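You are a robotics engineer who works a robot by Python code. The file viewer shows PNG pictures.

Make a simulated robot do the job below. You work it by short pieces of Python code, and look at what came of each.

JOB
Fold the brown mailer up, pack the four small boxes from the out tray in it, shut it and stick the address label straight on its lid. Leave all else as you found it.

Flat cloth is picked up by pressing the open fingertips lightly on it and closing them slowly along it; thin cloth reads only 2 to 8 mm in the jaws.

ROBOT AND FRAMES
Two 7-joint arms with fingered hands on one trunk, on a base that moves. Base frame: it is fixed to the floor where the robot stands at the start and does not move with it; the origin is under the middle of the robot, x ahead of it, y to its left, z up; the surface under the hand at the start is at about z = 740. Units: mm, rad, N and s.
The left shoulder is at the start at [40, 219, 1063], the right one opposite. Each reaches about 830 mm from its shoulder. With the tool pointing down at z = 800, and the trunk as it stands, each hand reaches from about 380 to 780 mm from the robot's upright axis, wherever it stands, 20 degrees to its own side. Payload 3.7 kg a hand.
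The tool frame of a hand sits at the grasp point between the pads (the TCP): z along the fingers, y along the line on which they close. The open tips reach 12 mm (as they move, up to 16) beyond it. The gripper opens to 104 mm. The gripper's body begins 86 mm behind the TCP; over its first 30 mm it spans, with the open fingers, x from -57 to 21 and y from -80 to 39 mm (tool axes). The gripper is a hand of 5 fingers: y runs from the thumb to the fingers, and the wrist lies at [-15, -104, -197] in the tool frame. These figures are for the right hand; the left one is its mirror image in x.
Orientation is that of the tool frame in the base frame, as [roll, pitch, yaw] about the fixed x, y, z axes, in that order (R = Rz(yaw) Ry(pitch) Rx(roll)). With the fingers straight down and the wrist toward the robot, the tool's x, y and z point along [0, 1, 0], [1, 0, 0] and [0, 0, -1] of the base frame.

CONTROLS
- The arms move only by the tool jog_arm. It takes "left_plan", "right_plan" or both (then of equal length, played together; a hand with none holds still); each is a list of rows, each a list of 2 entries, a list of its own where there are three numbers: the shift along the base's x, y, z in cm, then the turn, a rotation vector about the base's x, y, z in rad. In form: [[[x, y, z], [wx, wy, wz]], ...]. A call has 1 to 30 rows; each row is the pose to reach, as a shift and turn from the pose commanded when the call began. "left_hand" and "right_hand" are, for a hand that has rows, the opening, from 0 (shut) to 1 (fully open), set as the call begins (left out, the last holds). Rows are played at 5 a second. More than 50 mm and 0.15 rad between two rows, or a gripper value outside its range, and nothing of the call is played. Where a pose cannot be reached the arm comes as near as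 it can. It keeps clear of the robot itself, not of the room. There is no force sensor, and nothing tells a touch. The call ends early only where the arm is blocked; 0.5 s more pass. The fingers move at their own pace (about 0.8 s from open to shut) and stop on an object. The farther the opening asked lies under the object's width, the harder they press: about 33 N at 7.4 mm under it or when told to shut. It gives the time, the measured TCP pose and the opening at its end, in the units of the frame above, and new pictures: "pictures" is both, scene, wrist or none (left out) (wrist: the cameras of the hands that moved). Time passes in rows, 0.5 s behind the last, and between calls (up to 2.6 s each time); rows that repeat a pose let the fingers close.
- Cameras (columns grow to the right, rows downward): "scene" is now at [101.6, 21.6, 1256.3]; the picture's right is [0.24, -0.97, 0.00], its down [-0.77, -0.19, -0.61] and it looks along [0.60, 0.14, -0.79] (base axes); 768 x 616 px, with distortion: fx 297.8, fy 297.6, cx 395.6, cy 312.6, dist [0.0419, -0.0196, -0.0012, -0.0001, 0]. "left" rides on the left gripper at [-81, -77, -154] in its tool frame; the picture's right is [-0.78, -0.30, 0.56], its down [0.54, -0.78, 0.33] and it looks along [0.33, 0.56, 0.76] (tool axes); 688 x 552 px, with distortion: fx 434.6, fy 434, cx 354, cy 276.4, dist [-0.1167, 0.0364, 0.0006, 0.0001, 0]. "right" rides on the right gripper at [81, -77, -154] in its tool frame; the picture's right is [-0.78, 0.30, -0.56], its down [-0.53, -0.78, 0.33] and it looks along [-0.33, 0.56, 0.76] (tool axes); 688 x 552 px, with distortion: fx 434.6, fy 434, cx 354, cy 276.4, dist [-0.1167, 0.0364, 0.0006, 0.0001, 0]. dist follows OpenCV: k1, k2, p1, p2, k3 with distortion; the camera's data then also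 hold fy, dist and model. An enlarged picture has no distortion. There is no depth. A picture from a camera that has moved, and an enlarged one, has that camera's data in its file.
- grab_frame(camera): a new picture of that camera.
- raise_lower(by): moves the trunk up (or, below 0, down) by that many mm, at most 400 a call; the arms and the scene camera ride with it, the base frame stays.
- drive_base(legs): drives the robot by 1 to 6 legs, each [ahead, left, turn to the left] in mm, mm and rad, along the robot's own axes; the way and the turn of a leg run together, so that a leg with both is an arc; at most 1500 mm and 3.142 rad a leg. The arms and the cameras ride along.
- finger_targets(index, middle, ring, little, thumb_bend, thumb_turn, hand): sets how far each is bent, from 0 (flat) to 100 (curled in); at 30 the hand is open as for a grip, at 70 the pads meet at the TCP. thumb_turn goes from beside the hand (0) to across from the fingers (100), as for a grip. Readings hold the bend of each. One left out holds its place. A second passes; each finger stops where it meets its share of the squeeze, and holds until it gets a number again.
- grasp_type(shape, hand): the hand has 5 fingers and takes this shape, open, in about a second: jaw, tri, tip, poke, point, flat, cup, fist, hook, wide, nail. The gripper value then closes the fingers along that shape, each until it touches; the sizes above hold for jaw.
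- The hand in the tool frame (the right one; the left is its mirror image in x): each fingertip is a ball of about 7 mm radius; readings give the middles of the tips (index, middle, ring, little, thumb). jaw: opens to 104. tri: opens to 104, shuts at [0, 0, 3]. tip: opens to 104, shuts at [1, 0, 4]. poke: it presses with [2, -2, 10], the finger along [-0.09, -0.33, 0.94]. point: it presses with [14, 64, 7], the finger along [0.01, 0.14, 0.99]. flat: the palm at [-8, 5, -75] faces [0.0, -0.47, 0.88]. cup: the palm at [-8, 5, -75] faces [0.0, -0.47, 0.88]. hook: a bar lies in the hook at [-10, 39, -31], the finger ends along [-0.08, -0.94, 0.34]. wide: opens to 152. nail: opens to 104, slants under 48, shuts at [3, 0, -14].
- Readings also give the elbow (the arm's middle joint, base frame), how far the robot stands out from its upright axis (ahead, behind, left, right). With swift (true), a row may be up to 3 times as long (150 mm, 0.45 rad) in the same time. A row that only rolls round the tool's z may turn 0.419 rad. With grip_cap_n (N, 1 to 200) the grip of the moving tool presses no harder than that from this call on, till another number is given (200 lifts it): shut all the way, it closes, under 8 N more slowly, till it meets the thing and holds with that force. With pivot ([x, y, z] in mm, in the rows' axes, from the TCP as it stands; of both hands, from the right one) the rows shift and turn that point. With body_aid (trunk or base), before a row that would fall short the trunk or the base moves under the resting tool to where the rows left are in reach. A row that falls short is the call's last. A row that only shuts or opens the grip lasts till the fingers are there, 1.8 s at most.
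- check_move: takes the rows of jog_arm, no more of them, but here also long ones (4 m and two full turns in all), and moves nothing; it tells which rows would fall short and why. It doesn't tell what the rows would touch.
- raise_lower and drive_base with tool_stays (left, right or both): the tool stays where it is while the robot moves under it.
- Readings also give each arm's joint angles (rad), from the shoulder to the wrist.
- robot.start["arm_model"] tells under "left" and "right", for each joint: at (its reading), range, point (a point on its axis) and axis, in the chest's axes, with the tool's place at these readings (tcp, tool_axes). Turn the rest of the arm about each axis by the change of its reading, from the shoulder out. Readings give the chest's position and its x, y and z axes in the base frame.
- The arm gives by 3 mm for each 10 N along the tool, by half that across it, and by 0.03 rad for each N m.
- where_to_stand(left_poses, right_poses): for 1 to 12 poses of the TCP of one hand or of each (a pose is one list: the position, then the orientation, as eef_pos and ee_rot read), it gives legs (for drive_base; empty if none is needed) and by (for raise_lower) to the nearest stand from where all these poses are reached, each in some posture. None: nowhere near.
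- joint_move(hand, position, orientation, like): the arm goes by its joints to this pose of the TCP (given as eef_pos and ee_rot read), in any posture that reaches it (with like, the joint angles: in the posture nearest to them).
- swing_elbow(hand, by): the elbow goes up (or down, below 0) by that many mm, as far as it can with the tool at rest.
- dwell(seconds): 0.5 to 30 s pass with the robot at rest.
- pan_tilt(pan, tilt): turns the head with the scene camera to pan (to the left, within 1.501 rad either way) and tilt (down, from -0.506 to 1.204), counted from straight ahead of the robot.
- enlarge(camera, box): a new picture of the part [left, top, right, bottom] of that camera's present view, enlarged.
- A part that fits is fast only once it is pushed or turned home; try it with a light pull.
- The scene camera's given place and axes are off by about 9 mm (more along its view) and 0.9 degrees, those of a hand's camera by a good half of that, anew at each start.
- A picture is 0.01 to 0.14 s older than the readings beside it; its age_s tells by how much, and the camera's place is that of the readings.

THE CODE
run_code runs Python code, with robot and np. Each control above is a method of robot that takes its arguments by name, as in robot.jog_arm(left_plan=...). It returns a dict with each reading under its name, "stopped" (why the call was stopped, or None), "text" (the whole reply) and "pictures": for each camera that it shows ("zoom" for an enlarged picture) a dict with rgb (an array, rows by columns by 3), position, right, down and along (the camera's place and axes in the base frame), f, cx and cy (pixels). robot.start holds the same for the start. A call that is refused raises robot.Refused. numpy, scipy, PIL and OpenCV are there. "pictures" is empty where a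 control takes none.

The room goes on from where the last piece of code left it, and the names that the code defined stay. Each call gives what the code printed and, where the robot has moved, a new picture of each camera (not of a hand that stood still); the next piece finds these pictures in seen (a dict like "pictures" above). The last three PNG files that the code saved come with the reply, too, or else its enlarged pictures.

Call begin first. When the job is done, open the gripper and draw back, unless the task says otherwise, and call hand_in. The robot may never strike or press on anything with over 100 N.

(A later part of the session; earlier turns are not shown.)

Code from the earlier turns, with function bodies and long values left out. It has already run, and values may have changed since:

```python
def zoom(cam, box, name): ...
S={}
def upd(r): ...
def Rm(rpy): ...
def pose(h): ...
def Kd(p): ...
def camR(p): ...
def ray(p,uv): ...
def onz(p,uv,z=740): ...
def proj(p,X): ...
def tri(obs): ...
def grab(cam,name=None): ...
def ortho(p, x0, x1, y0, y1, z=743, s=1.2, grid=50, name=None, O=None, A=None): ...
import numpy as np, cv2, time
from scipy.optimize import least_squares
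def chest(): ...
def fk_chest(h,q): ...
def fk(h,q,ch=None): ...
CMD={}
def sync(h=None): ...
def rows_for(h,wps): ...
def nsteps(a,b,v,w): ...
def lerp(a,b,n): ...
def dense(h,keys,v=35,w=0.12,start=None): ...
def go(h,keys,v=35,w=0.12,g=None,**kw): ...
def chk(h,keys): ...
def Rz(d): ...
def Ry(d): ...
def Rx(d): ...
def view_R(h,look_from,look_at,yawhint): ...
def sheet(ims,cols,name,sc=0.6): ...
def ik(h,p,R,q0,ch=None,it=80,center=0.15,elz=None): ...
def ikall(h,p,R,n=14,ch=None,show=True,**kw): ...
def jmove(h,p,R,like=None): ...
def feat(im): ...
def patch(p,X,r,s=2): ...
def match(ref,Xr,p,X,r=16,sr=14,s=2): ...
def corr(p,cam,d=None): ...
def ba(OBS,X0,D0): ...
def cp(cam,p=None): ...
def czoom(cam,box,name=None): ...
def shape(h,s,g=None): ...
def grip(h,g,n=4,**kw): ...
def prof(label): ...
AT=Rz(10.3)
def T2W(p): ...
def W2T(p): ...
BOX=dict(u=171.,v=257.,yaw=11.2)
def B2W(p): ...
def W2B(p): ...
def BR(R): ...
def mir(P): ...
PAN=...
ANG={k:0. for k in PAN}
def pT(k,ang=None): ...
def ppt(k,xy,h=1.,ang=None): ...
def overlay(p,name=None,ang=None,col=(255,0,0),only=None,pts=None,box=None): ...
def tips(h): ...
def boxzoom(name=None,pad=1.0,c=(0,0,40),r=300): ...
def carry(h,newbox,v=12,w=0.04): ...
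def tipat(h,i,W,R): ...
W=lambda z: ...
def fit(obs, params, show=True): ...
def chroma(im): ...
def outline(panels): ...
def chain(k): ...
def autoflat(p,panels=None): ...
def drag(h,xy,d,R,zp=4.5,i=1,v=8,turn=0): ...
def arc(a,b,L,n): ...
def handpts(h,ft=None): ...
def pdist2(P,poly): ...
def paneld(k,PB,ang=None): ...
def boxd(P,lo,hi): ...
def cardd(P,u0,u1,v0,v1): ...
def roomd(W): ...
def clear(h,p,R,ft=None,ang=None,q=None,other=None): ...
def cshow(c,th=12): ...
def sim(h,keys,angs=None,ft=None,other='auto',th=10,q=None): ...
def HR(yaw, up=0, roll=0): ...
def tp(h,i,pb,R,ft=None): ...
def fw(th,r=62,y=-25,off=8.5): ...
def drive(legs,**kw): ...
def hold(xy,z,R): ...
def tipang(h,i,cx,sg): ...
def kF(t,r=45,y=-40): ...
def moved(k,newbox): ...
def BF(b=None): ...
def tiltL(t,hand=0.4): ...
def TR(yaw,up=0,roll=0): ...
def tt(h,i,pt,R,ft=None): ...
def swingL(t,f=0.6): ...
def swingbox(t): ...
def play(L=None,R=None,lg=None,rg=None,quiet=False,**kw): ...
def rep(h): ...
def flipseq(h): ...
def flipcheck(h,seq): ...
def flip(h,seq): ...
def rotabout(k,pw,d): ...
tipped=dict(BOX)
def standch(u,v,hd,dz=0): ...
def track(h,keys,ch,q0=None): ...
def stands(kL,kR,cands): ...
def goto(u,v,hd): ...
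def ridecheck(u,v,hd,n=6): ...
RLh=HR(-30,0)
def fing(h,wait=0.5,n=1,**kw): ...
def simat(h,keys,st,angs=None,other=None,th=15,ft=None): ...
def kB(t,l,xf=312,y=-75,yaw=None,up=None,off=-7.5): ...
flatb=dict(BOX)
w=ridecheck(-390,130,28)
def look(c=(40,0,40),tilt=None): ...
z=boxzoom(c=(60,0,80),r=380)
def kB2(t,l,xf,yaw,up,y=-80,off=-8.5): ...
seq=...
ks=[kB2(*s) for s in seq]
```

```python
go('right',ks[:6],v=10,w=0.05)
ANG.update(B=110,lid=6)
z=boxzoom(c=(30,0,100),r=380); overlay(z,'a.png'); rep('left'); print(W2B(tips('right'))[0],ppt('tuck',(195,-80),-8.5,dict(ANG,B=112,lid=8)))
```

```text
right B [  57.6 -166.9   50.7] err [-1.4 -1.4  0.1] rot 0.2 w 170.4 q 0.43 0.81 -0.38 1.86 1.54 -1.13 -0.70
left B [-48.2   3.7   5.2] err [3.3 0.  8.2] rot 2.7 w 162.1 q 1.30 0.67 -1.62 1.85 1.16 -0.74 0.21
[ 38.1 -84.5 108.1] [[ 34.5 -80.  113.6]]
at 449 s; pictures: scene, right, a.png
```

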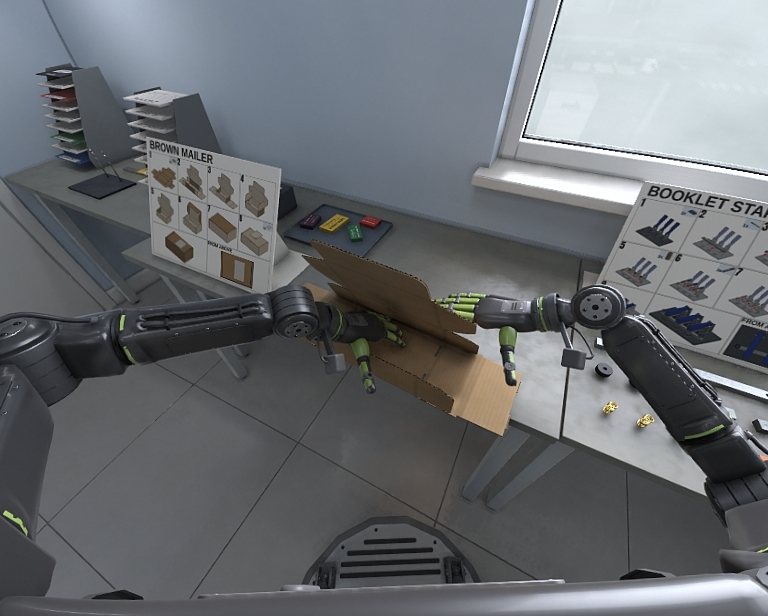

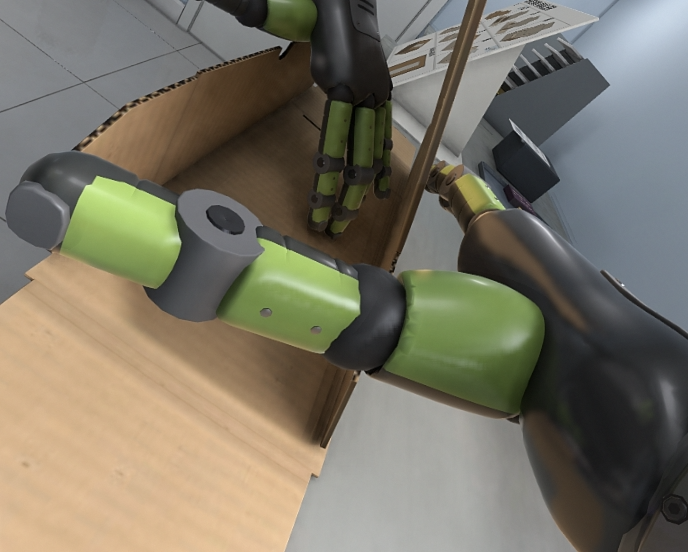

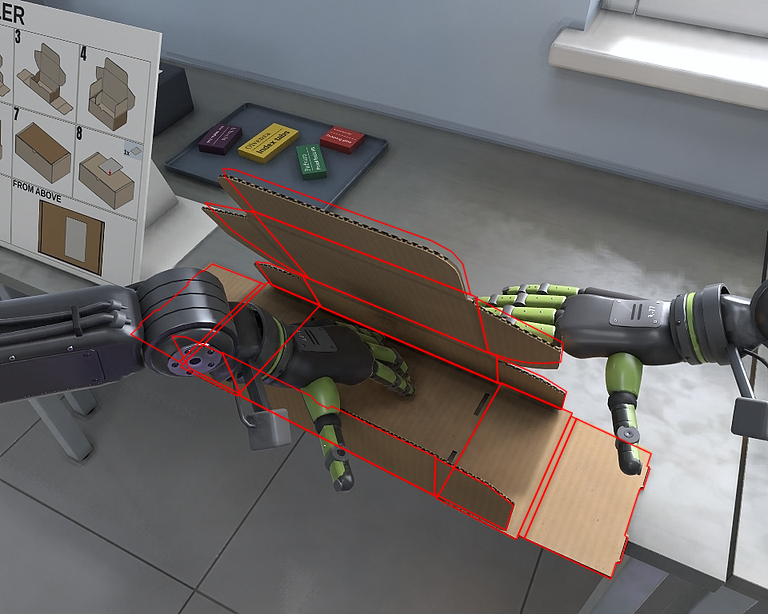

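```python
go('right',[kB2(123,8,195,96,16)],v=6,w=0.05); upd(robot.dwell(seconds=1))
ANG.update(B=120,lid=6); z=boxzoom(c=(30,0,100),r=380); overlay(z,'a.png')
go('right',[kB2(100,4,195,98,18),kB2(78,0,195,100,22),kB2(70,0,200,96,22,y=-110)],v=12,w=0.05); upd(robot.dwell(seconds=2))
ANG.update(B=90,lid=2); z=boxzoom(c=(30,0,100),r=380); overlay(z,'b.png');
```

```text
right B [  28.6 -166.9   50.1] err [-2.  -1.9  0.8] rot 0.6 w 170.6 q 0.39 0.83 -0.39 2.00 1.44 -1.10 -0.55
right B [ 150.4 -190.5   50.8] err [-0.6 -1.6 -0.7] rot 0.1 w 168.2 q 0.56 0.76 -0.32 1.49 1.69 -1.22 -0.99
at 458 s; pictures: scene, right, left, a.png, b.png
```

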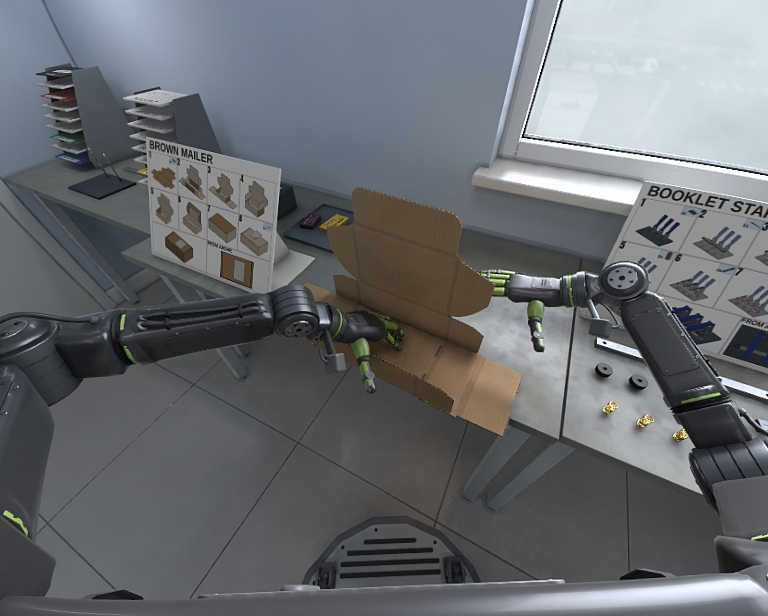

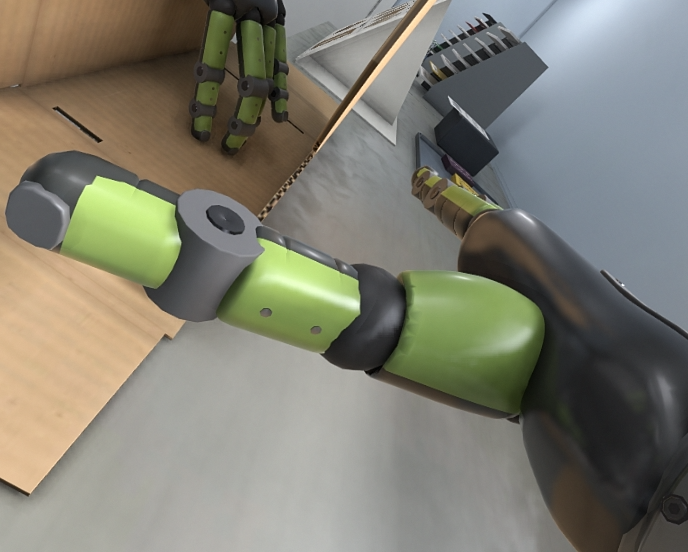

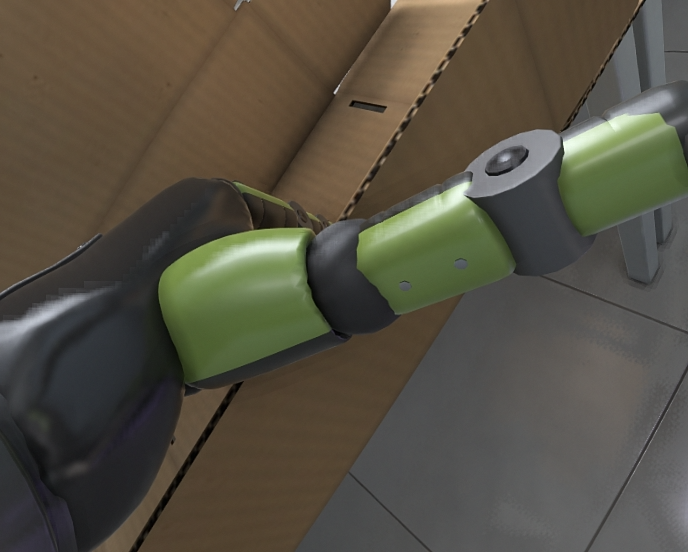

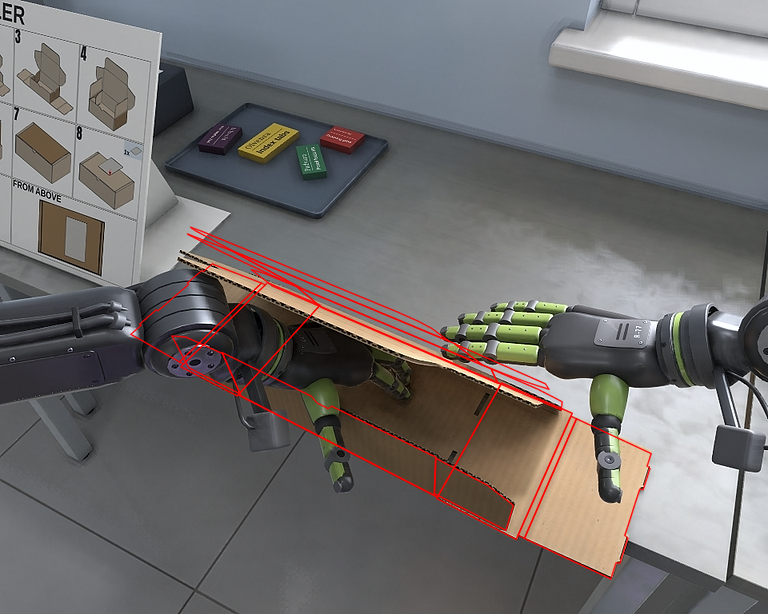

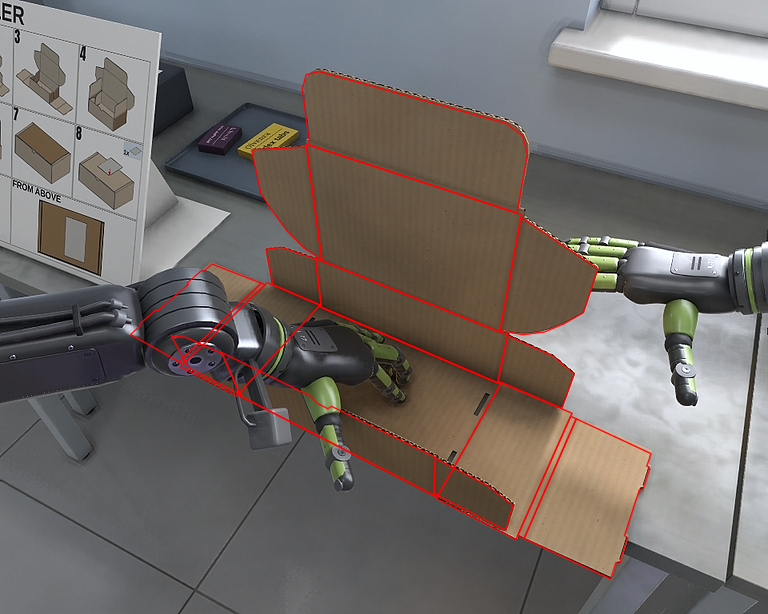

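```python
p,R=CMD['right']; go('right',[(p+BF()[1]@[0,-90,10],HR(88,10))],v=20)
fing('right',n=2,index=0,middle=100,ring=100,little=100,thumb_bend=100,thumb_turn=80); print(S['right_bend'],S['right_fingertips'])
def earpt(k,phi,r=58,z=42,off=8.5):
    sg=1 if k[2]=='L' else -1; xs=-1 if k[1]=='F' else 1
    return ppt(k,(xs*(76+z),sg*(114.5+r)),1-off,dict(ANG,**{k:phi}))[0]
def kE(h,k,phi,yaw,up=6,**kw): return tp(h,0,earpt(k,phi,**kw),HR(yaw,up))
ph=[-20,0,30,60,90,105,120]
kb=[kE('right','eBR',f,np.interp(f,[0,120],[95,80])) for f in ph]
sim('right',kb,[{'eBR':max(f,0)} for f in ph],th=15); print(chk('right',kb)[:150])
kf=[kE('right','eFR',f,np.interp(f,[0,120],[65,90])) for f in ph]
sim('right',kf,[{'eFR':max(f,0),'eBR':90} for f in ph],th=15)
```

```text
right B [ 151.  -281.5   61.1] err [ 0.  -2.6 -0.4] rot 0.1 w 168.3 q 0.44 1.00 -0.25 1.67 1.64 -1.24 -0.78
[0.0, 86.0, 87.0, 82.0, 100.0, 82.0] [[11.7, 96.8, -24.8], [-9.4, -20.4, -28.1], [-23.8, -23.9, -35.6], [-32.6, -17.6, -28.7], [23.6, 35.5, -36.5]]
0 e0 m0.80 
1 e0 m0.76 eBR:-1(index)
2 e0 m0.57 eBR:-1(index)
3 e0 m0.44 eBR:-1(index)
4 e0 m0.37 eBR:-1(index)
5 e0 m0.36 eBR:-1(index)
6 e0 m0.37 eBR:-1(index)
every row is in reach
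right fingertips at the last pose, as now bent (base frame): [[391.0, -124.0, 783.0], [407.0, -243.0, 773.0], [420.0, -248.0, 78
0 e196 m0.02 
1 e169 m0.02 eFR:-1(index)
2 e60 m0.02 eFR:-1(index)
3 e0 m0.09 eFR:-1(index)
4 e0 m0.23 eFR:-1(index)
5 e0 m0.29 eFR:-1(index)
6 e0 m0.33 eFR:-1(index)
at 463 s; pictures: scene, right
```

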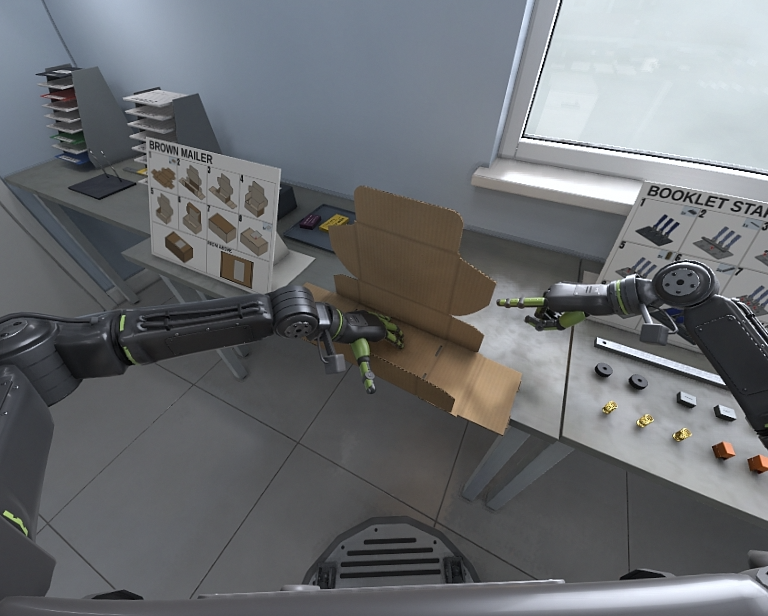

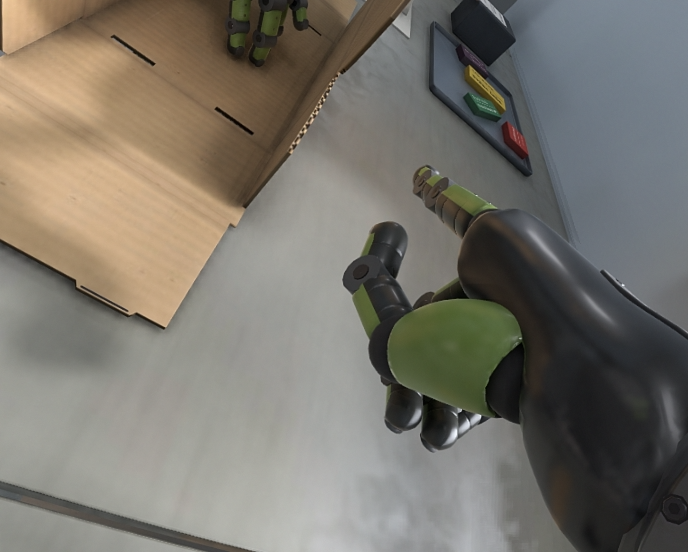

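```python
fing('right',n=1,middle=100,ring=100,little=100); print(S['right_bend'])
go('right',[kE('right','eBR',-20,95,r=75),kb[0]],v=20)
go('right',[kE('right','eBR',f,np.interp(f,[0,120],[95,80])) for f in (0,15,30,45,60,75,90,105,122)],v=8,w=0.05)
print(W2B(tips('right'))[0],earpt('eBR',122))
ANG['eBR']=118; pr=cp('right'); a=overlay(pr,only=['base','B','eBR','SR'])
go('right',[kE('right','eBR',95,85),kE('right','eBR',65,85)],v=10); upd(robot.dwell(seconds=1))
ANG['eBR']=90; pr=cp('right'); b=overlay(pr,only=['base','B','eBR','SR'])
sheet([a,b],2,'b.png',sc=1); z=boxzoom(c=(0,-80,40),r=220); overlay(z,'a.png');
```

```text
[0.0, 99.0, 100.0, 92.0, 100.0, 85.0]
right B [ 123.6 -259.2    7.7] err [-0.  -0.8 -0.5] rot 0.5 w 46.2 q 0.43 0.93 -0.35 1.67 1.55 -1.24 -0.85
right B [  17.5 -186.     7.3] err [-0.1 -1.8 -2.5] rot 0.3 w 47.6 q 0.30 0.83 -0.44 2.15 1.01 -1.15 -0.11
[ 31.9 -94.9  41.2] [ 22.3 -91.   43. ]
right B [  20.9 -240.2    9.1] err [ 0.4 -1.3 -0.6] rot 0.2 w 46.6 q 0.15 1.02 -0.32 2.15 1.26 -1.03 -0.31
at 475 s; pictures: scene, right, b.png, a.png
```

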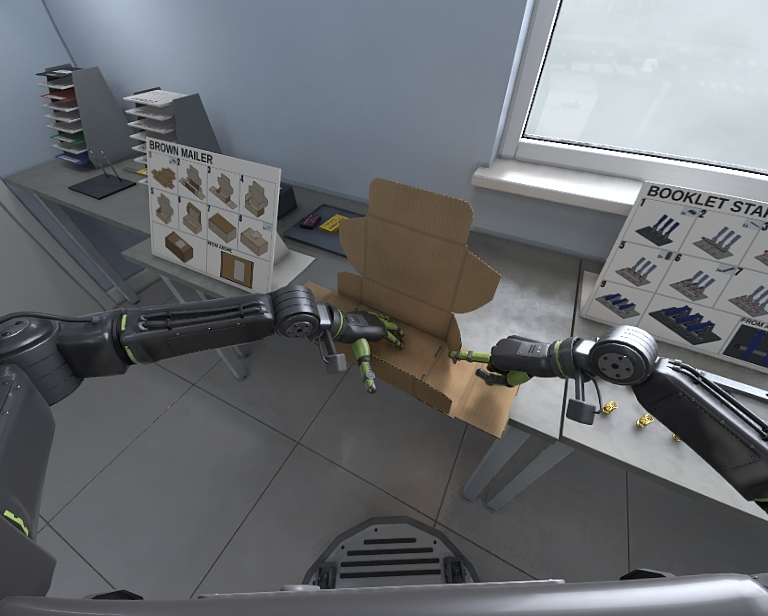

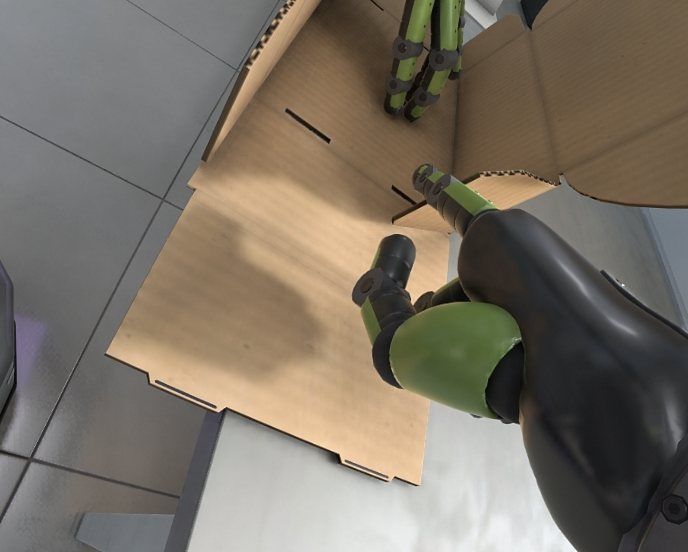

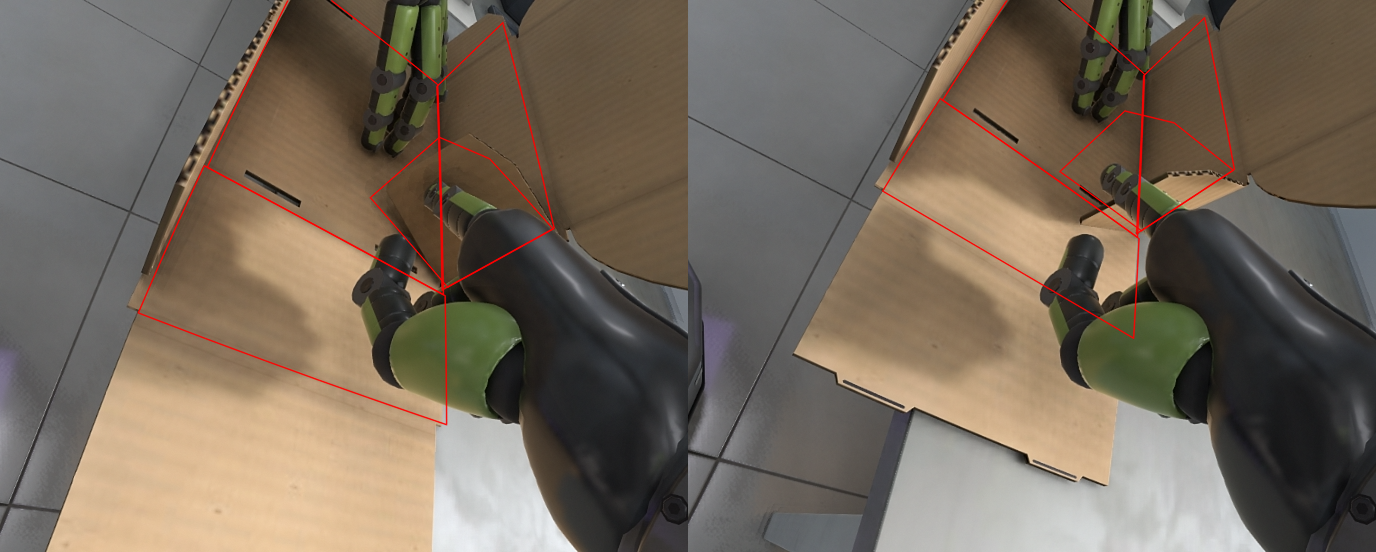

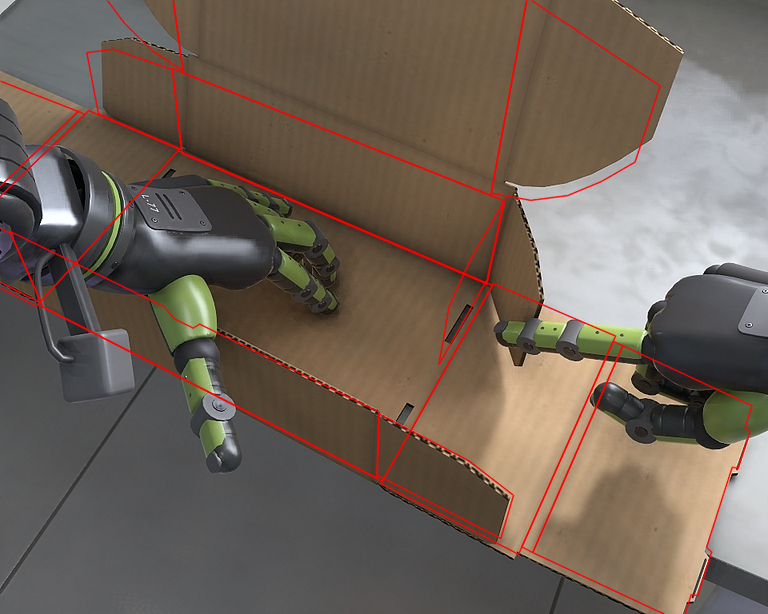

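```python
print(W2B(tips('right'))[0])
go('right',[tp('right',0,(-15,-150,45),HR(90,6)),tp('right',0,(-15,-215,50),HR(90,6))],v=10); upd(robot.dwell(seconds=1))
ANG['eBR']=75; pr=cp('right'); overlay(pr,'b.png',only=['base','B','eBR','SR'])
z=boxzoom(c=(0,-80,40),r=220); overlay(z,'a.png');
```

```text
[  16.6 -145.5   43.6]
right B [  -3.3 -311.4   14.5] err [-0.7 -2.4 -1.2] rot 0.3 w 46.4 q -0.41 1.33 0.10 2.23 1.59 -0.78 -0.59
at 478 s; pictures: scene, right, b.png, a.png
```

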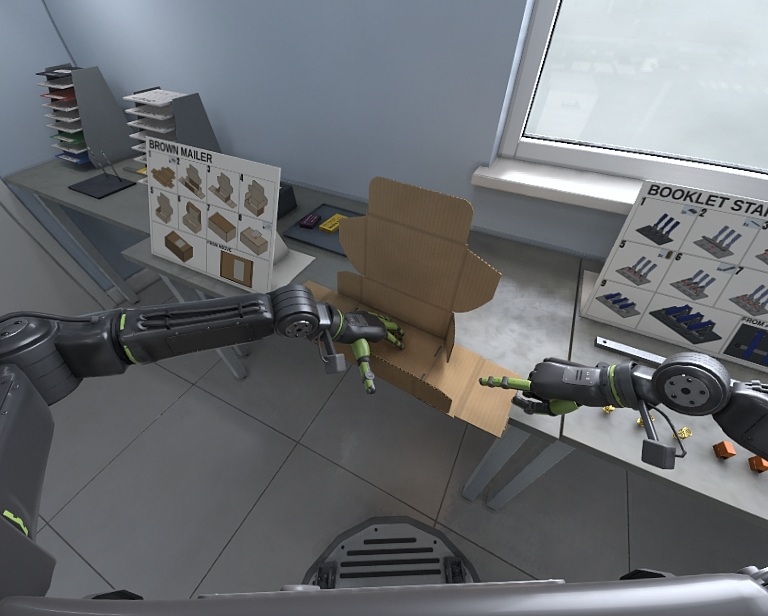

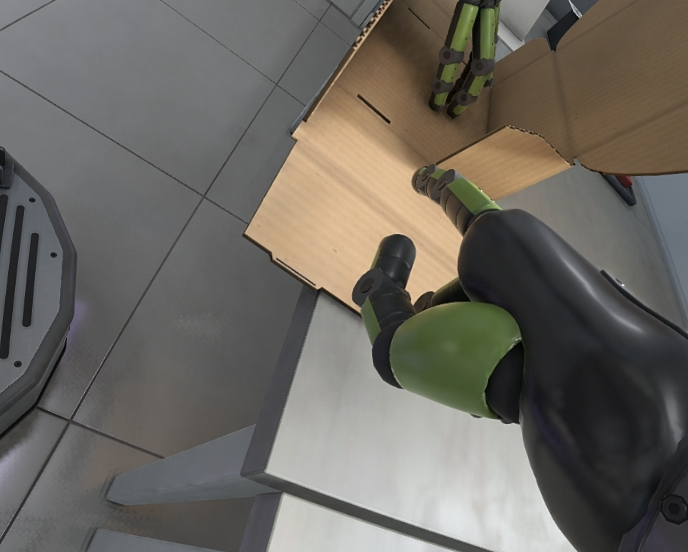

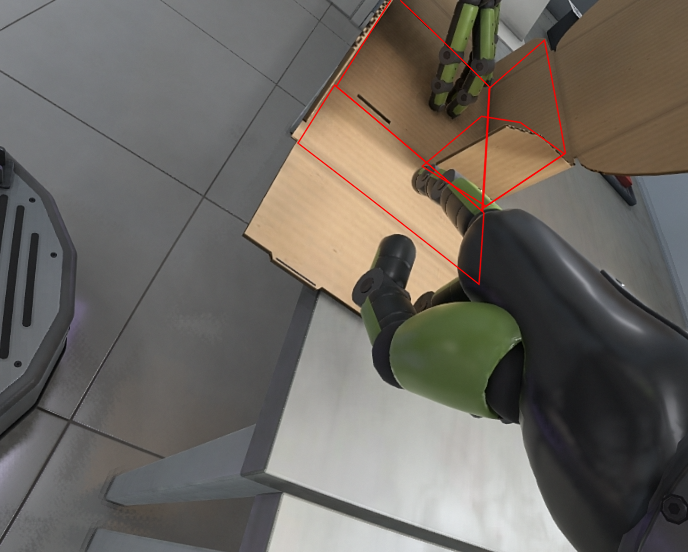

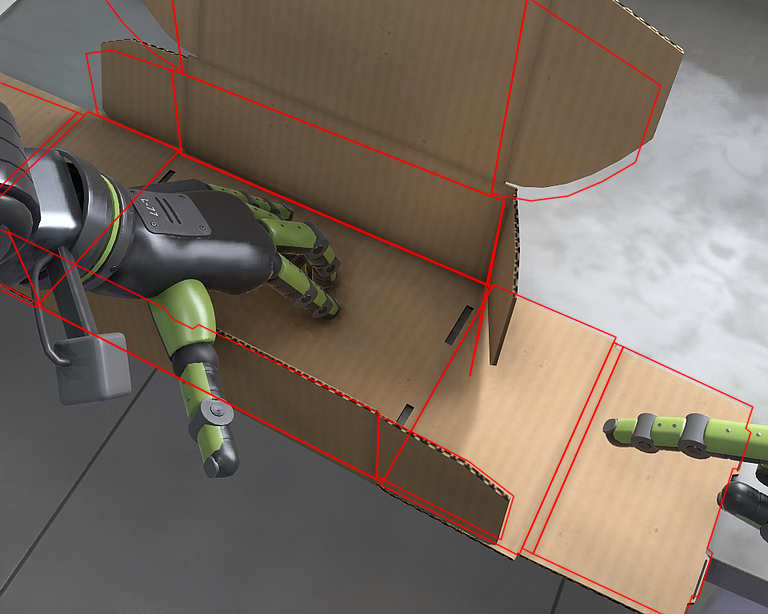

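```python
ANG.update(B=80,eBR=66)
go('right',[tp('right',0,(40,-260,170),HR(80,6))],v=25,quiet=True)
go('left',[tp('left',1,(15,-25,60),RLh),tp('left',1,(-10,0,170),RLh),tp('left',1,(-60,60,230),RLh)],v=20,quiet=True)
shape('left','jaw')
print(ridecheck(-450,330,0))
```

```text
ride [(74, 'rightdR'), (87, 'righteFR'), (88, 'rightF'), (89, 'righteBR')]
74
at 487 s; pictures: scene, right, left
```

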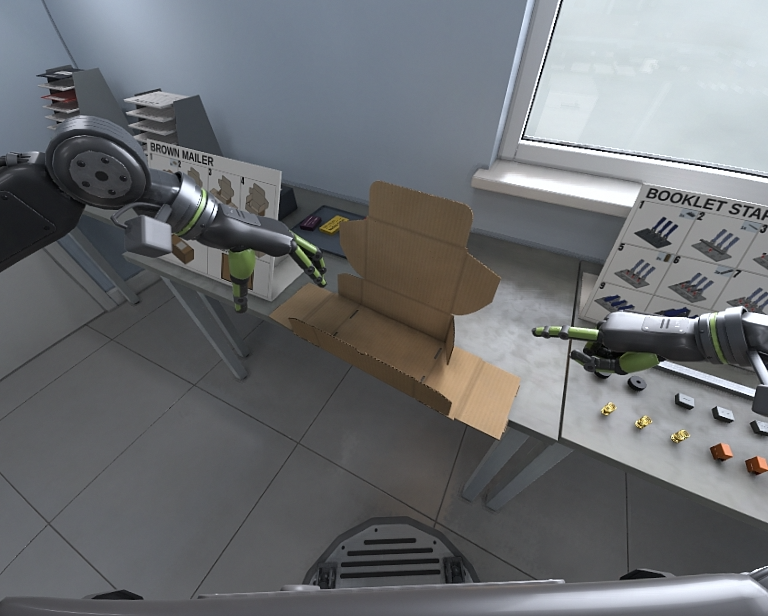

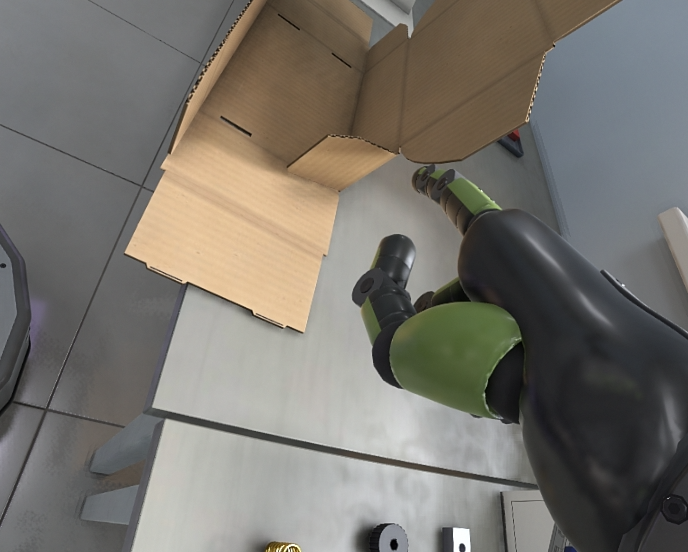

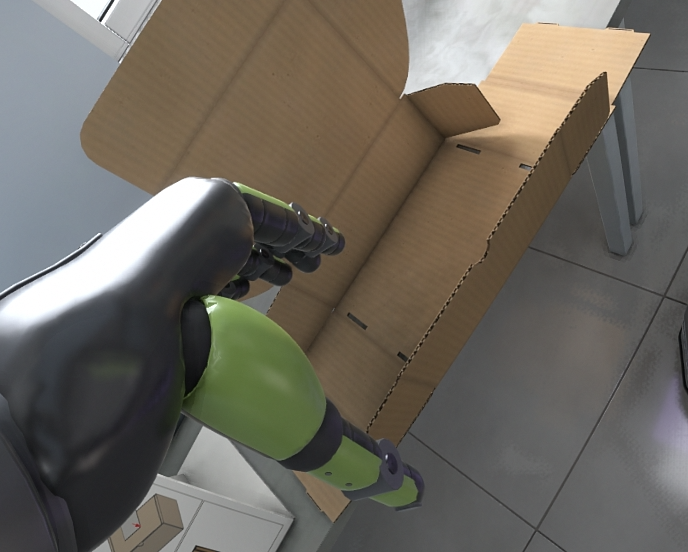

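```python
goto(-450,330,0); look()
lib=r'''
from scipy.ndimage import map_coordinates
def edgesamples():
    out=[]
    for k in PAN:
        P=np.array(PAN[k][3],float)
        for i in range(len(P)):
            a,b=P[i],P[(i+1)%len(P)]; L=np.linalg.norm(b-a)
            if L<12: continue
            d=(b-a)/L; n=np.array([d[1],-d[0]])
            if pdist2(((a+b)/2+n)[None],P)[0]==0: n=-n
            for t in np.arange(5,L-3,9):
                q=a+d*t; nb=[j for j in PAN if j!=k and pdist2((q+n*0.7)[None],PAN[j][3])[0]==0]
                if nb and PAN[nb[0]][0]!=k: continue
                out.append((k,q,d,nb[0] if nb else None))
    for sx in (-1,1):
        for sy in (-1,1):
            for yy in (109.3,113.7):
                for xx in (30,40,50): out.append(('base',np.array([sx*xx,sy*yy]),np.array([1.,0]),None))
    return out
ES=edgesamples(); ESk=np.array([e[0] for e in ES]); ESq=np.array([e[1] for e in ES]); ESd=np.array([e[2] for e in ES]); ESn=[e[3] for e in ES]
def espts():
    P=np.zeros((len(ES),3)); D=np.zeros((len(ES),3)); O,A=BF()
    for k in PAN:
        m=ESk==k; R,t=pT(k); P[m]=np.c_[ESq[m],np.full(m.sum(),1.2)]@R.T+t; D[m]=np.c_[ESd[m],np.zeros(m.sum())]@R.T
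    return P@A.T+O,D@A.T
def robotspheres():
    Ws=[];rs=[]
    for h in ('left','right'):
        n,P,r=handpts(h); p,R=pose(h); _,_,pts,_=fk(h,S[h+'_joint angles'])
        Ws+=[P@R.T+p,np.linspace(pts[3],pts[5],14),np.linspace(pts[2],pts[3],8)]; rs+=[np.where(n=='cam',r*0.8,r+5),[58]*14,[70]*8]
    return np.vstack(Ws),np.concatenate(rs)
def visible(p,P,sph):
    o=np.array(p['position']); ok=np.ones(len(P),bool); PB=W2B(P); oB=W2B(o)
    for k in PAN:
        R,t=pT(k); a=(oB-t)@R; b=(PB-t)@R; den=b[:,2]-a[2]; s=(1-a[2])/np.where(np.abs(den)<1e-6,1e-6,den)
        X=a+(b-a)*s[:,None]; ok&=~((s>0)&((1-s)*np.linalg.norm(b-a,axis=1)>5)&(ESk!=k)&(pdist2(X[:,:2],PAN[k][3])==0))
    W,r=sph; V=P-o; L=np.linalg.norm(V,axis=1); V=V/L[:,None]; C=W-o; keep=np.linalg.norm(C,axis=1)>r+15; C=C[keep]; r=r[keep]
    t=V@C.T; d2=(C*C).sum(1)[None]-t*t; ok&=~((t>0)&(t<L[:,None])&(d2<r*r)).any(1)
    c=(P-o)@camR(p); uv=proj(p,P); H,Wd=p['rgb'].shape[:2]
    return ok&(c[:,2]>30)&(np.hypot(c[:,0],c[:,1])<1.6*c[:,2])&(uv[:,0]>4)&(uv[:,0]<Wd-4)&(uv[:,1]>4)&(uv[:,1]<H-4)
def etrack(pics,params,ranges=(14,9,6,4,3,2),sph=None,show=True):
    sph=sph or robotspheres(); Fs=[]
    for p in pics:
        im=p['rgb'].astype('f4')+10; g=np.log(im.mean(-1)); ch=(im[...,0]-im[...,2])/im.sum(-1)*5
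        Fs.append([cv2.GaussianBlur(x,(0,0),1.1) for x in (g,ch)])
    def getp(): return np.array([(ANG[k] if k in ANG else BOX.get(k,0.)) for k in params],float)
    def setp(x):
        for k,val in zip(params,x): (ANG if k in ANG else BOX)[k]=float(val)
    for rg in ranges:
        P,D=espts(); M=[]; use=np.array([n is None or abs(ANG[n])>40 for n in ESn])
        for p,Fi in zip(pics,Fs):
            m=np.where(visible(p,P,sph)&use)[0]
            if len(m)<3: continue
            uv=proj(p,P[m]); t=proj(p,P[m]+D[m])-uv; tl=np.linalg.norm(t,axis=1); t/=tl[:,None]; n=np.c_[t[:,1],-t[:,0]]
            ppm=p['f']/np.linalg.norm(P[m]-p['position'],axis=1)
            s=np.linspace(-1,1,41)[None]*(rg*ppm)[:,None]; G=0
            for Fm in Fi:
                g=0
                for a in (-2,0,2):
                    X=uv[:,None]+n[:,None]*s[...,None]+t[:,None]*a
                    g=g+map_coordinates(Fm,[(X+n[:,None])[...,1],(X+n[:,None])[...,0]],order=1,mode='nearest')-map_coordinates(Fm,[(X-n[:,None])[...,1],(X-n[:,None])[...,0]],order=1,mode='nearest')
                G=G+(g/3)**2
            G=np.sqrt(G); Gs=np.minimum(G,0.25)*np.exp(-0.5*np.linspace(-1,1,41)**2)+G*0.05; j=Gs.argmax(1); w=np.clip(G[np.arange(len(m)),j]/0.12,0,1)**2*np.clip(tl/ppm,0,1)
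            M.append((p,m,uv+n*s[np.arange(len(m)),j][:,None],n,w/ppm))
        x0=getp()
        def f(x):
            setp(x); P,_=espts()
            return np.concatenate([((proj(p,P[m])-tg)*n).sum(1)*w for p,m,tg,n,w in M]+[(x-x0)*0.12])
        s=least_squares(f,x0,loss='cauchy',f_scale=max(0.8,rg/4),max_nfev=6); setp(s.x)
    if show: print({k:round(float(v),1) for k,v in zip(params,s.x)})
def survey(params,cams=('left','right'),c=(0,0,50),r=330,name='a.png',ranges=(14,9,6,4,3,2),only=None):
    pics=[boxzoom(c=c,r=r)]+[cp(k) for k in cams]; etrack(pics,params,ranges)
    ims=[overlay(p,only=only) for p in pics]
    if name: sheet(ims,len(ims),name,sc=1 if len(ims)<3 else 0.8)
    return pics
'''
open('lib8.py','w').write(lib); exec(lib)
t0=time.time(); pics=survey(['u','v','yaw','F','B','lid','eBR','eFR','eFL','eBL']); print(time.time()-t0)
```

```text
drive None [-450.7  328. ] head -0.3
{'u': 43.0, 'v': 363.2, 'yaw': -4.4, 'F': 87.5, 'B': 78.9, 'lid': 2.1, 'eBR': 65.0, 'eFR': -1.3, 'eFL': -2.3, 'eBL': -1.1}
7.365329742431641
at 491 s; pictures: scene, right, left, a.png
```

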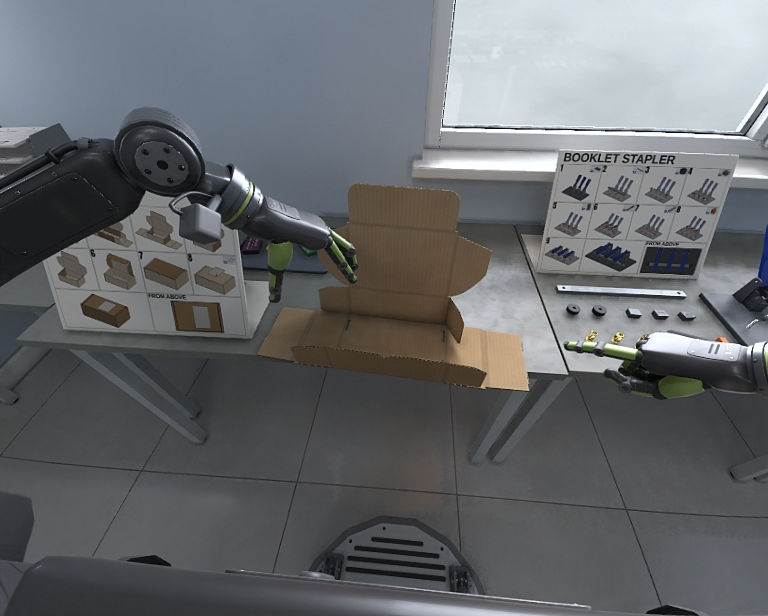

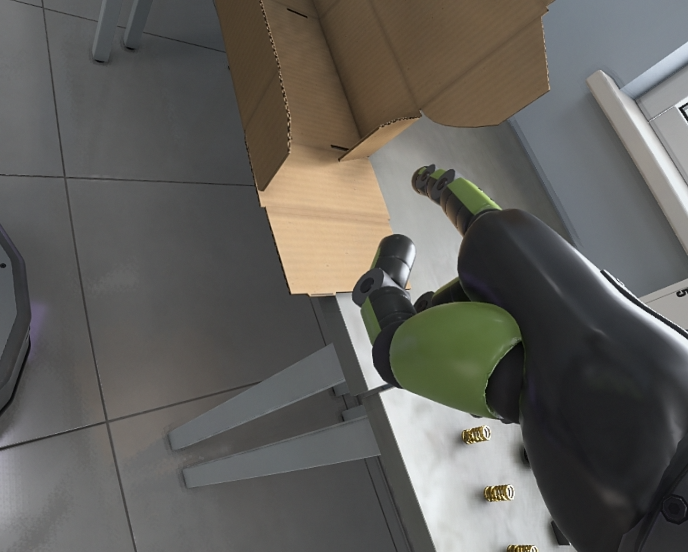

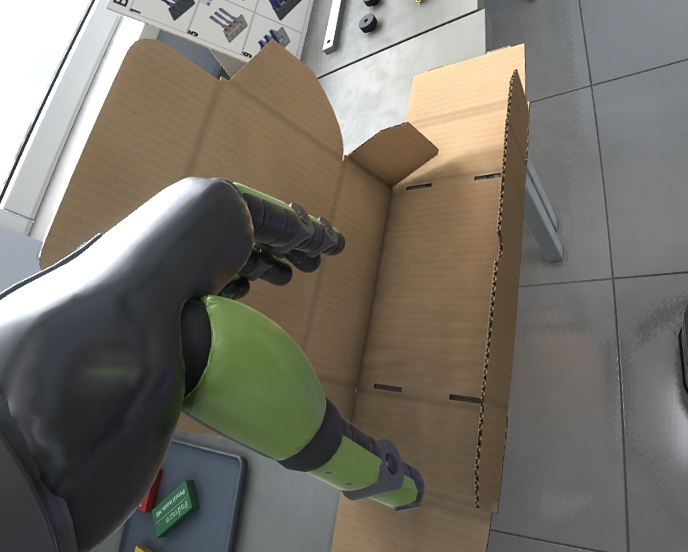

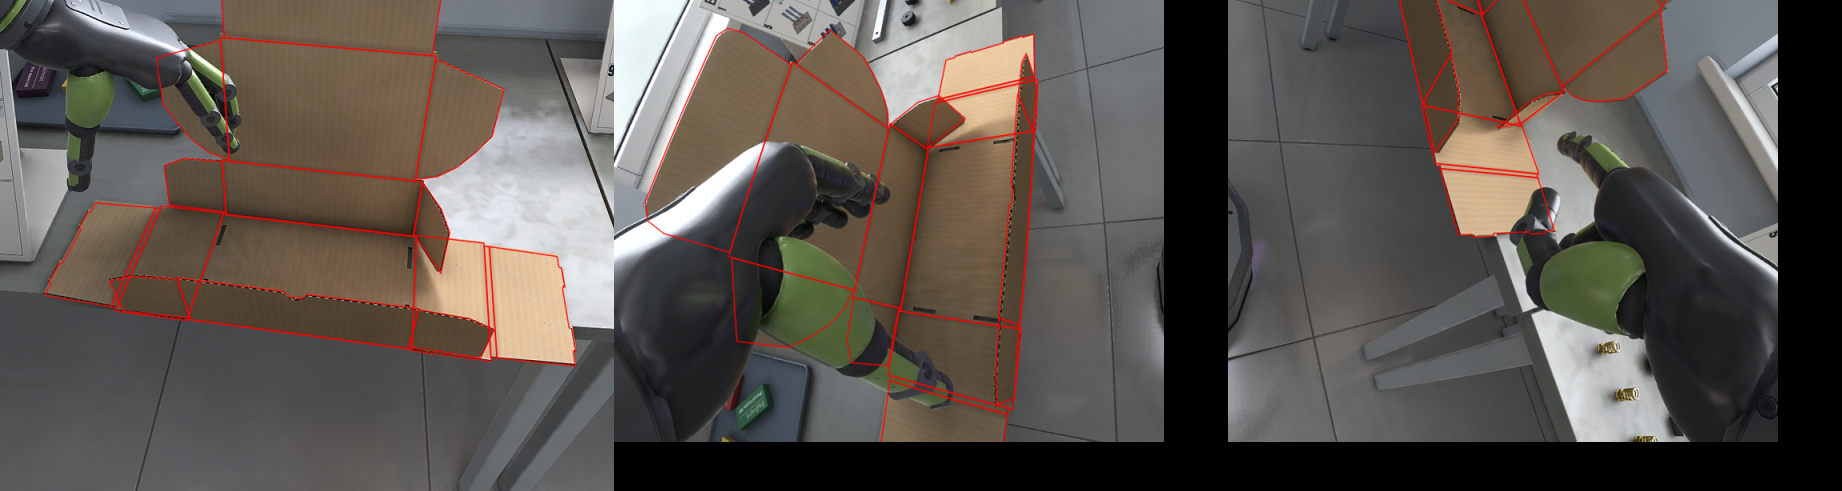

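```python
for k in ('eFR','eFL','eBL'): ANG[k]=0
RLh=HR(-85,-1); hxy=(-8,60)
kL=[hold(hxy,140,RLh),hold(hxy,20,RLh)]
sim('left',kL,th=20)
go('left',kL,v=25,quiet=True); go('left',[hold(hxy,9,RLh)],v=4)
def kEb(f,r=48): return kE('right','eBR',f,np.interp(f,[60,135],[88,68]),up=0,r=r,z=30)
ph=[35,60,80,100,120,138]
ks=[tp('right',0,(60,-215,70),HR(88,0))]+[kEb(f) for f in ph]
sim('right',ks,[{}]*3+[{'eBR':f} for f in ph[2:]])
go('right',ks[:2],v=25,quiet=True); go('right',ks[2:],v=7,w=0.05); print(W2B(tips('right'))[0],earpt('eBR',138,48,30))
ANG['eBR']=128; etrack([boxzoom(c=(0,-60,40),r=220),cp('left')],['eBR','B'])
go('right',[kEb(f,44) for f in (120,100,80,55)],v=10,w=0.05,quiet=True)
ANG['eBR']=95; pics=survey(['eBR','B','lid','F'],cams=('left',),c=(0,-60,40),r=220)
```

```text
0 e0 m0.72 
1 e0 m0.85 base:4(middle) table:6(middle) SL:8(thumb)
left B [-8.4 60.2 13.9] err [-0.4  0.2  4.9] rot 0.8 w 98.6 q 1.24 0.67 -1.42 1.50 1.80 -1.04 -0.89
0 e117 m0.02 
1 e178 m0.02 
2 e148 m0.02 eBR:3(index)
3 e120 m0.02 eBR:-1(index)
4 e106 m0.02 eBR:-1(index)
5 e99 m0.02 eBR:-1(index)
6 e97 m0.02 eBR:-1(index)
right B [  17.7 -178.3   13.4] err [-0.9 -0.   1.4] rot 0.5 w 43.7 q 0.70 0.62 -0.64 1.68 1.20 -1.32 -0.50
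[ 41.3 -88.8  32.5] [ 44.  -84.5  37.8]
{'eBR': 133.7, 'B': 79.0}
{'eBR': 93.8, 'B': 77.2, 'lid': -1.4, 'F': 87.5}
at 506 s; pictures: scene, right, left, a.png
```

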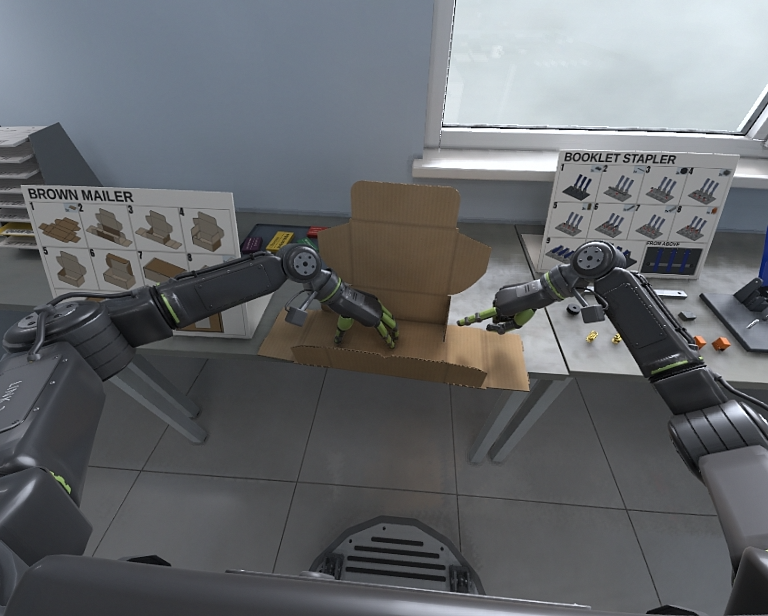

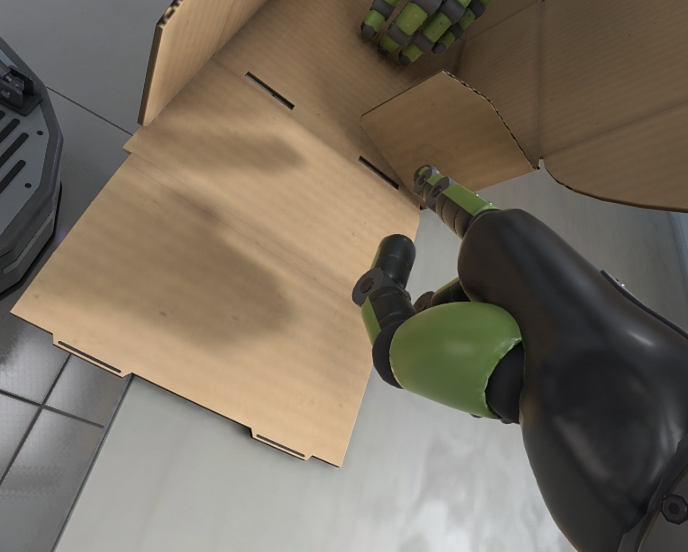

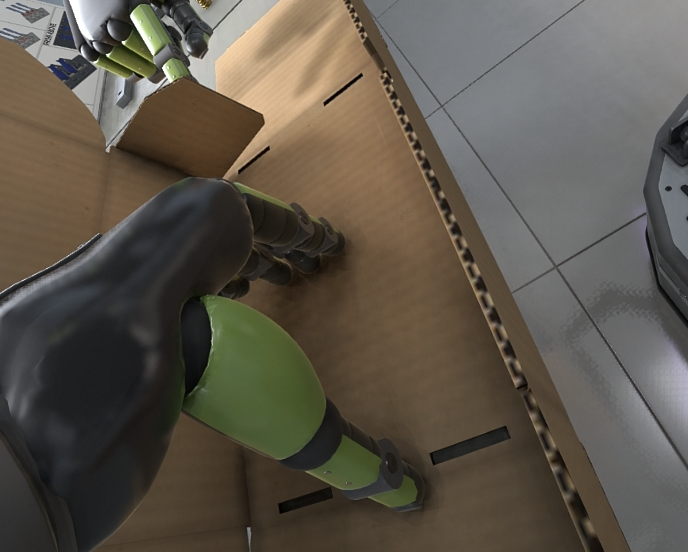

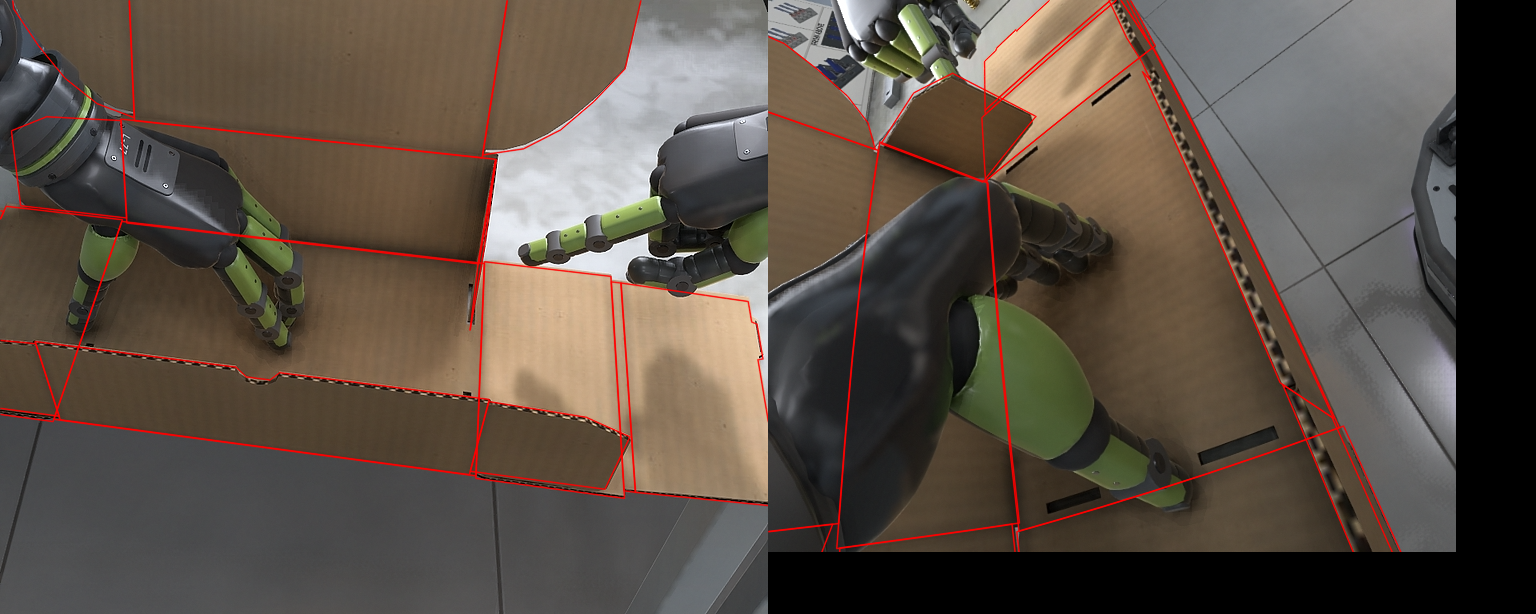

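```python
def kEf(f,r=48): return kE('right','eFR',f,np.interp(f,[0,135],[70,100]),up=0,r=r,z=30)
ph=[-22,0,20,40,60,80,100,120,136]
ks=[tp('right',0,(50,-220,50),HR(88,0)),tp('right',0,(-112,-220,50),HR(75,0))]+[kEf(f) for f in ph]
sim('right',ks,[{}]*3+[{'eFR':f} for f in ph[1:]]); print(chk('right',ks)[:200])
go('right',ks[:3],v=22,quiet=True); go('right',ks[3:],v=7,w=0.05); print(W2B(tips('right'))[0],earpt('eFR',136,48,30))
ANG['eFR']=130; etrack([boxzoom(c=(0,-60,40),r=220),cp('left')],['eFR','F'])
go('right',[kEf(f,44) for f in (120,100,80,55)],v=10,w=0.05,quiet=True)
ANG['eFR']=92; pics=survey(['eFR','eBR','B','lid','F'],cams=('left',),c=(0,-60,40),r=220)
```

```text
0 e0 m0.53 
1 e0 m0.41 
2 e0 m0.33 
3 e0 m0.39 eFR:-1(index)
4 e0 m0.51 eFR:-1(index)
5 e0 m0.63 eFR:-1(index)
6 e0 m0.74 eFR:-1(index)
7 e0 m0.77 eFR:-1(index)
8 e0 m0.73 eFR:-1(index)
9 e0 m0.71 eFR:-1(index)
10 e0 m0.70 eFR:-1(index)
every row is in reach
right fingertips at the last pose, as now bent (base frame): [[329.0, -122.0, 775.0], [379.0, -216.0, 807.0], [394.0, -214.0, 812.0], [404.0, -211.0, 817.0], [339.0, -183.0, 784.
right B [  -9.8 -177.4   11.1] err [-0.9  1.3  3.6] rot 0.3 w 46.2 q 0.79 0.58 -0.70 1.53 1.46 -1.52 -1.04
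[-37.1 -84.5  35.5] [-37.9 -85.9  32.7]
{'eFR': 120.9, 'F': 87.1}
{'eFR': 91.1, 'eBR': 95.3, 'B': 54.0, 'lid': 52.3, 'F': 87.6}
at 519 s; pictures: scene, right, left, a.png
```

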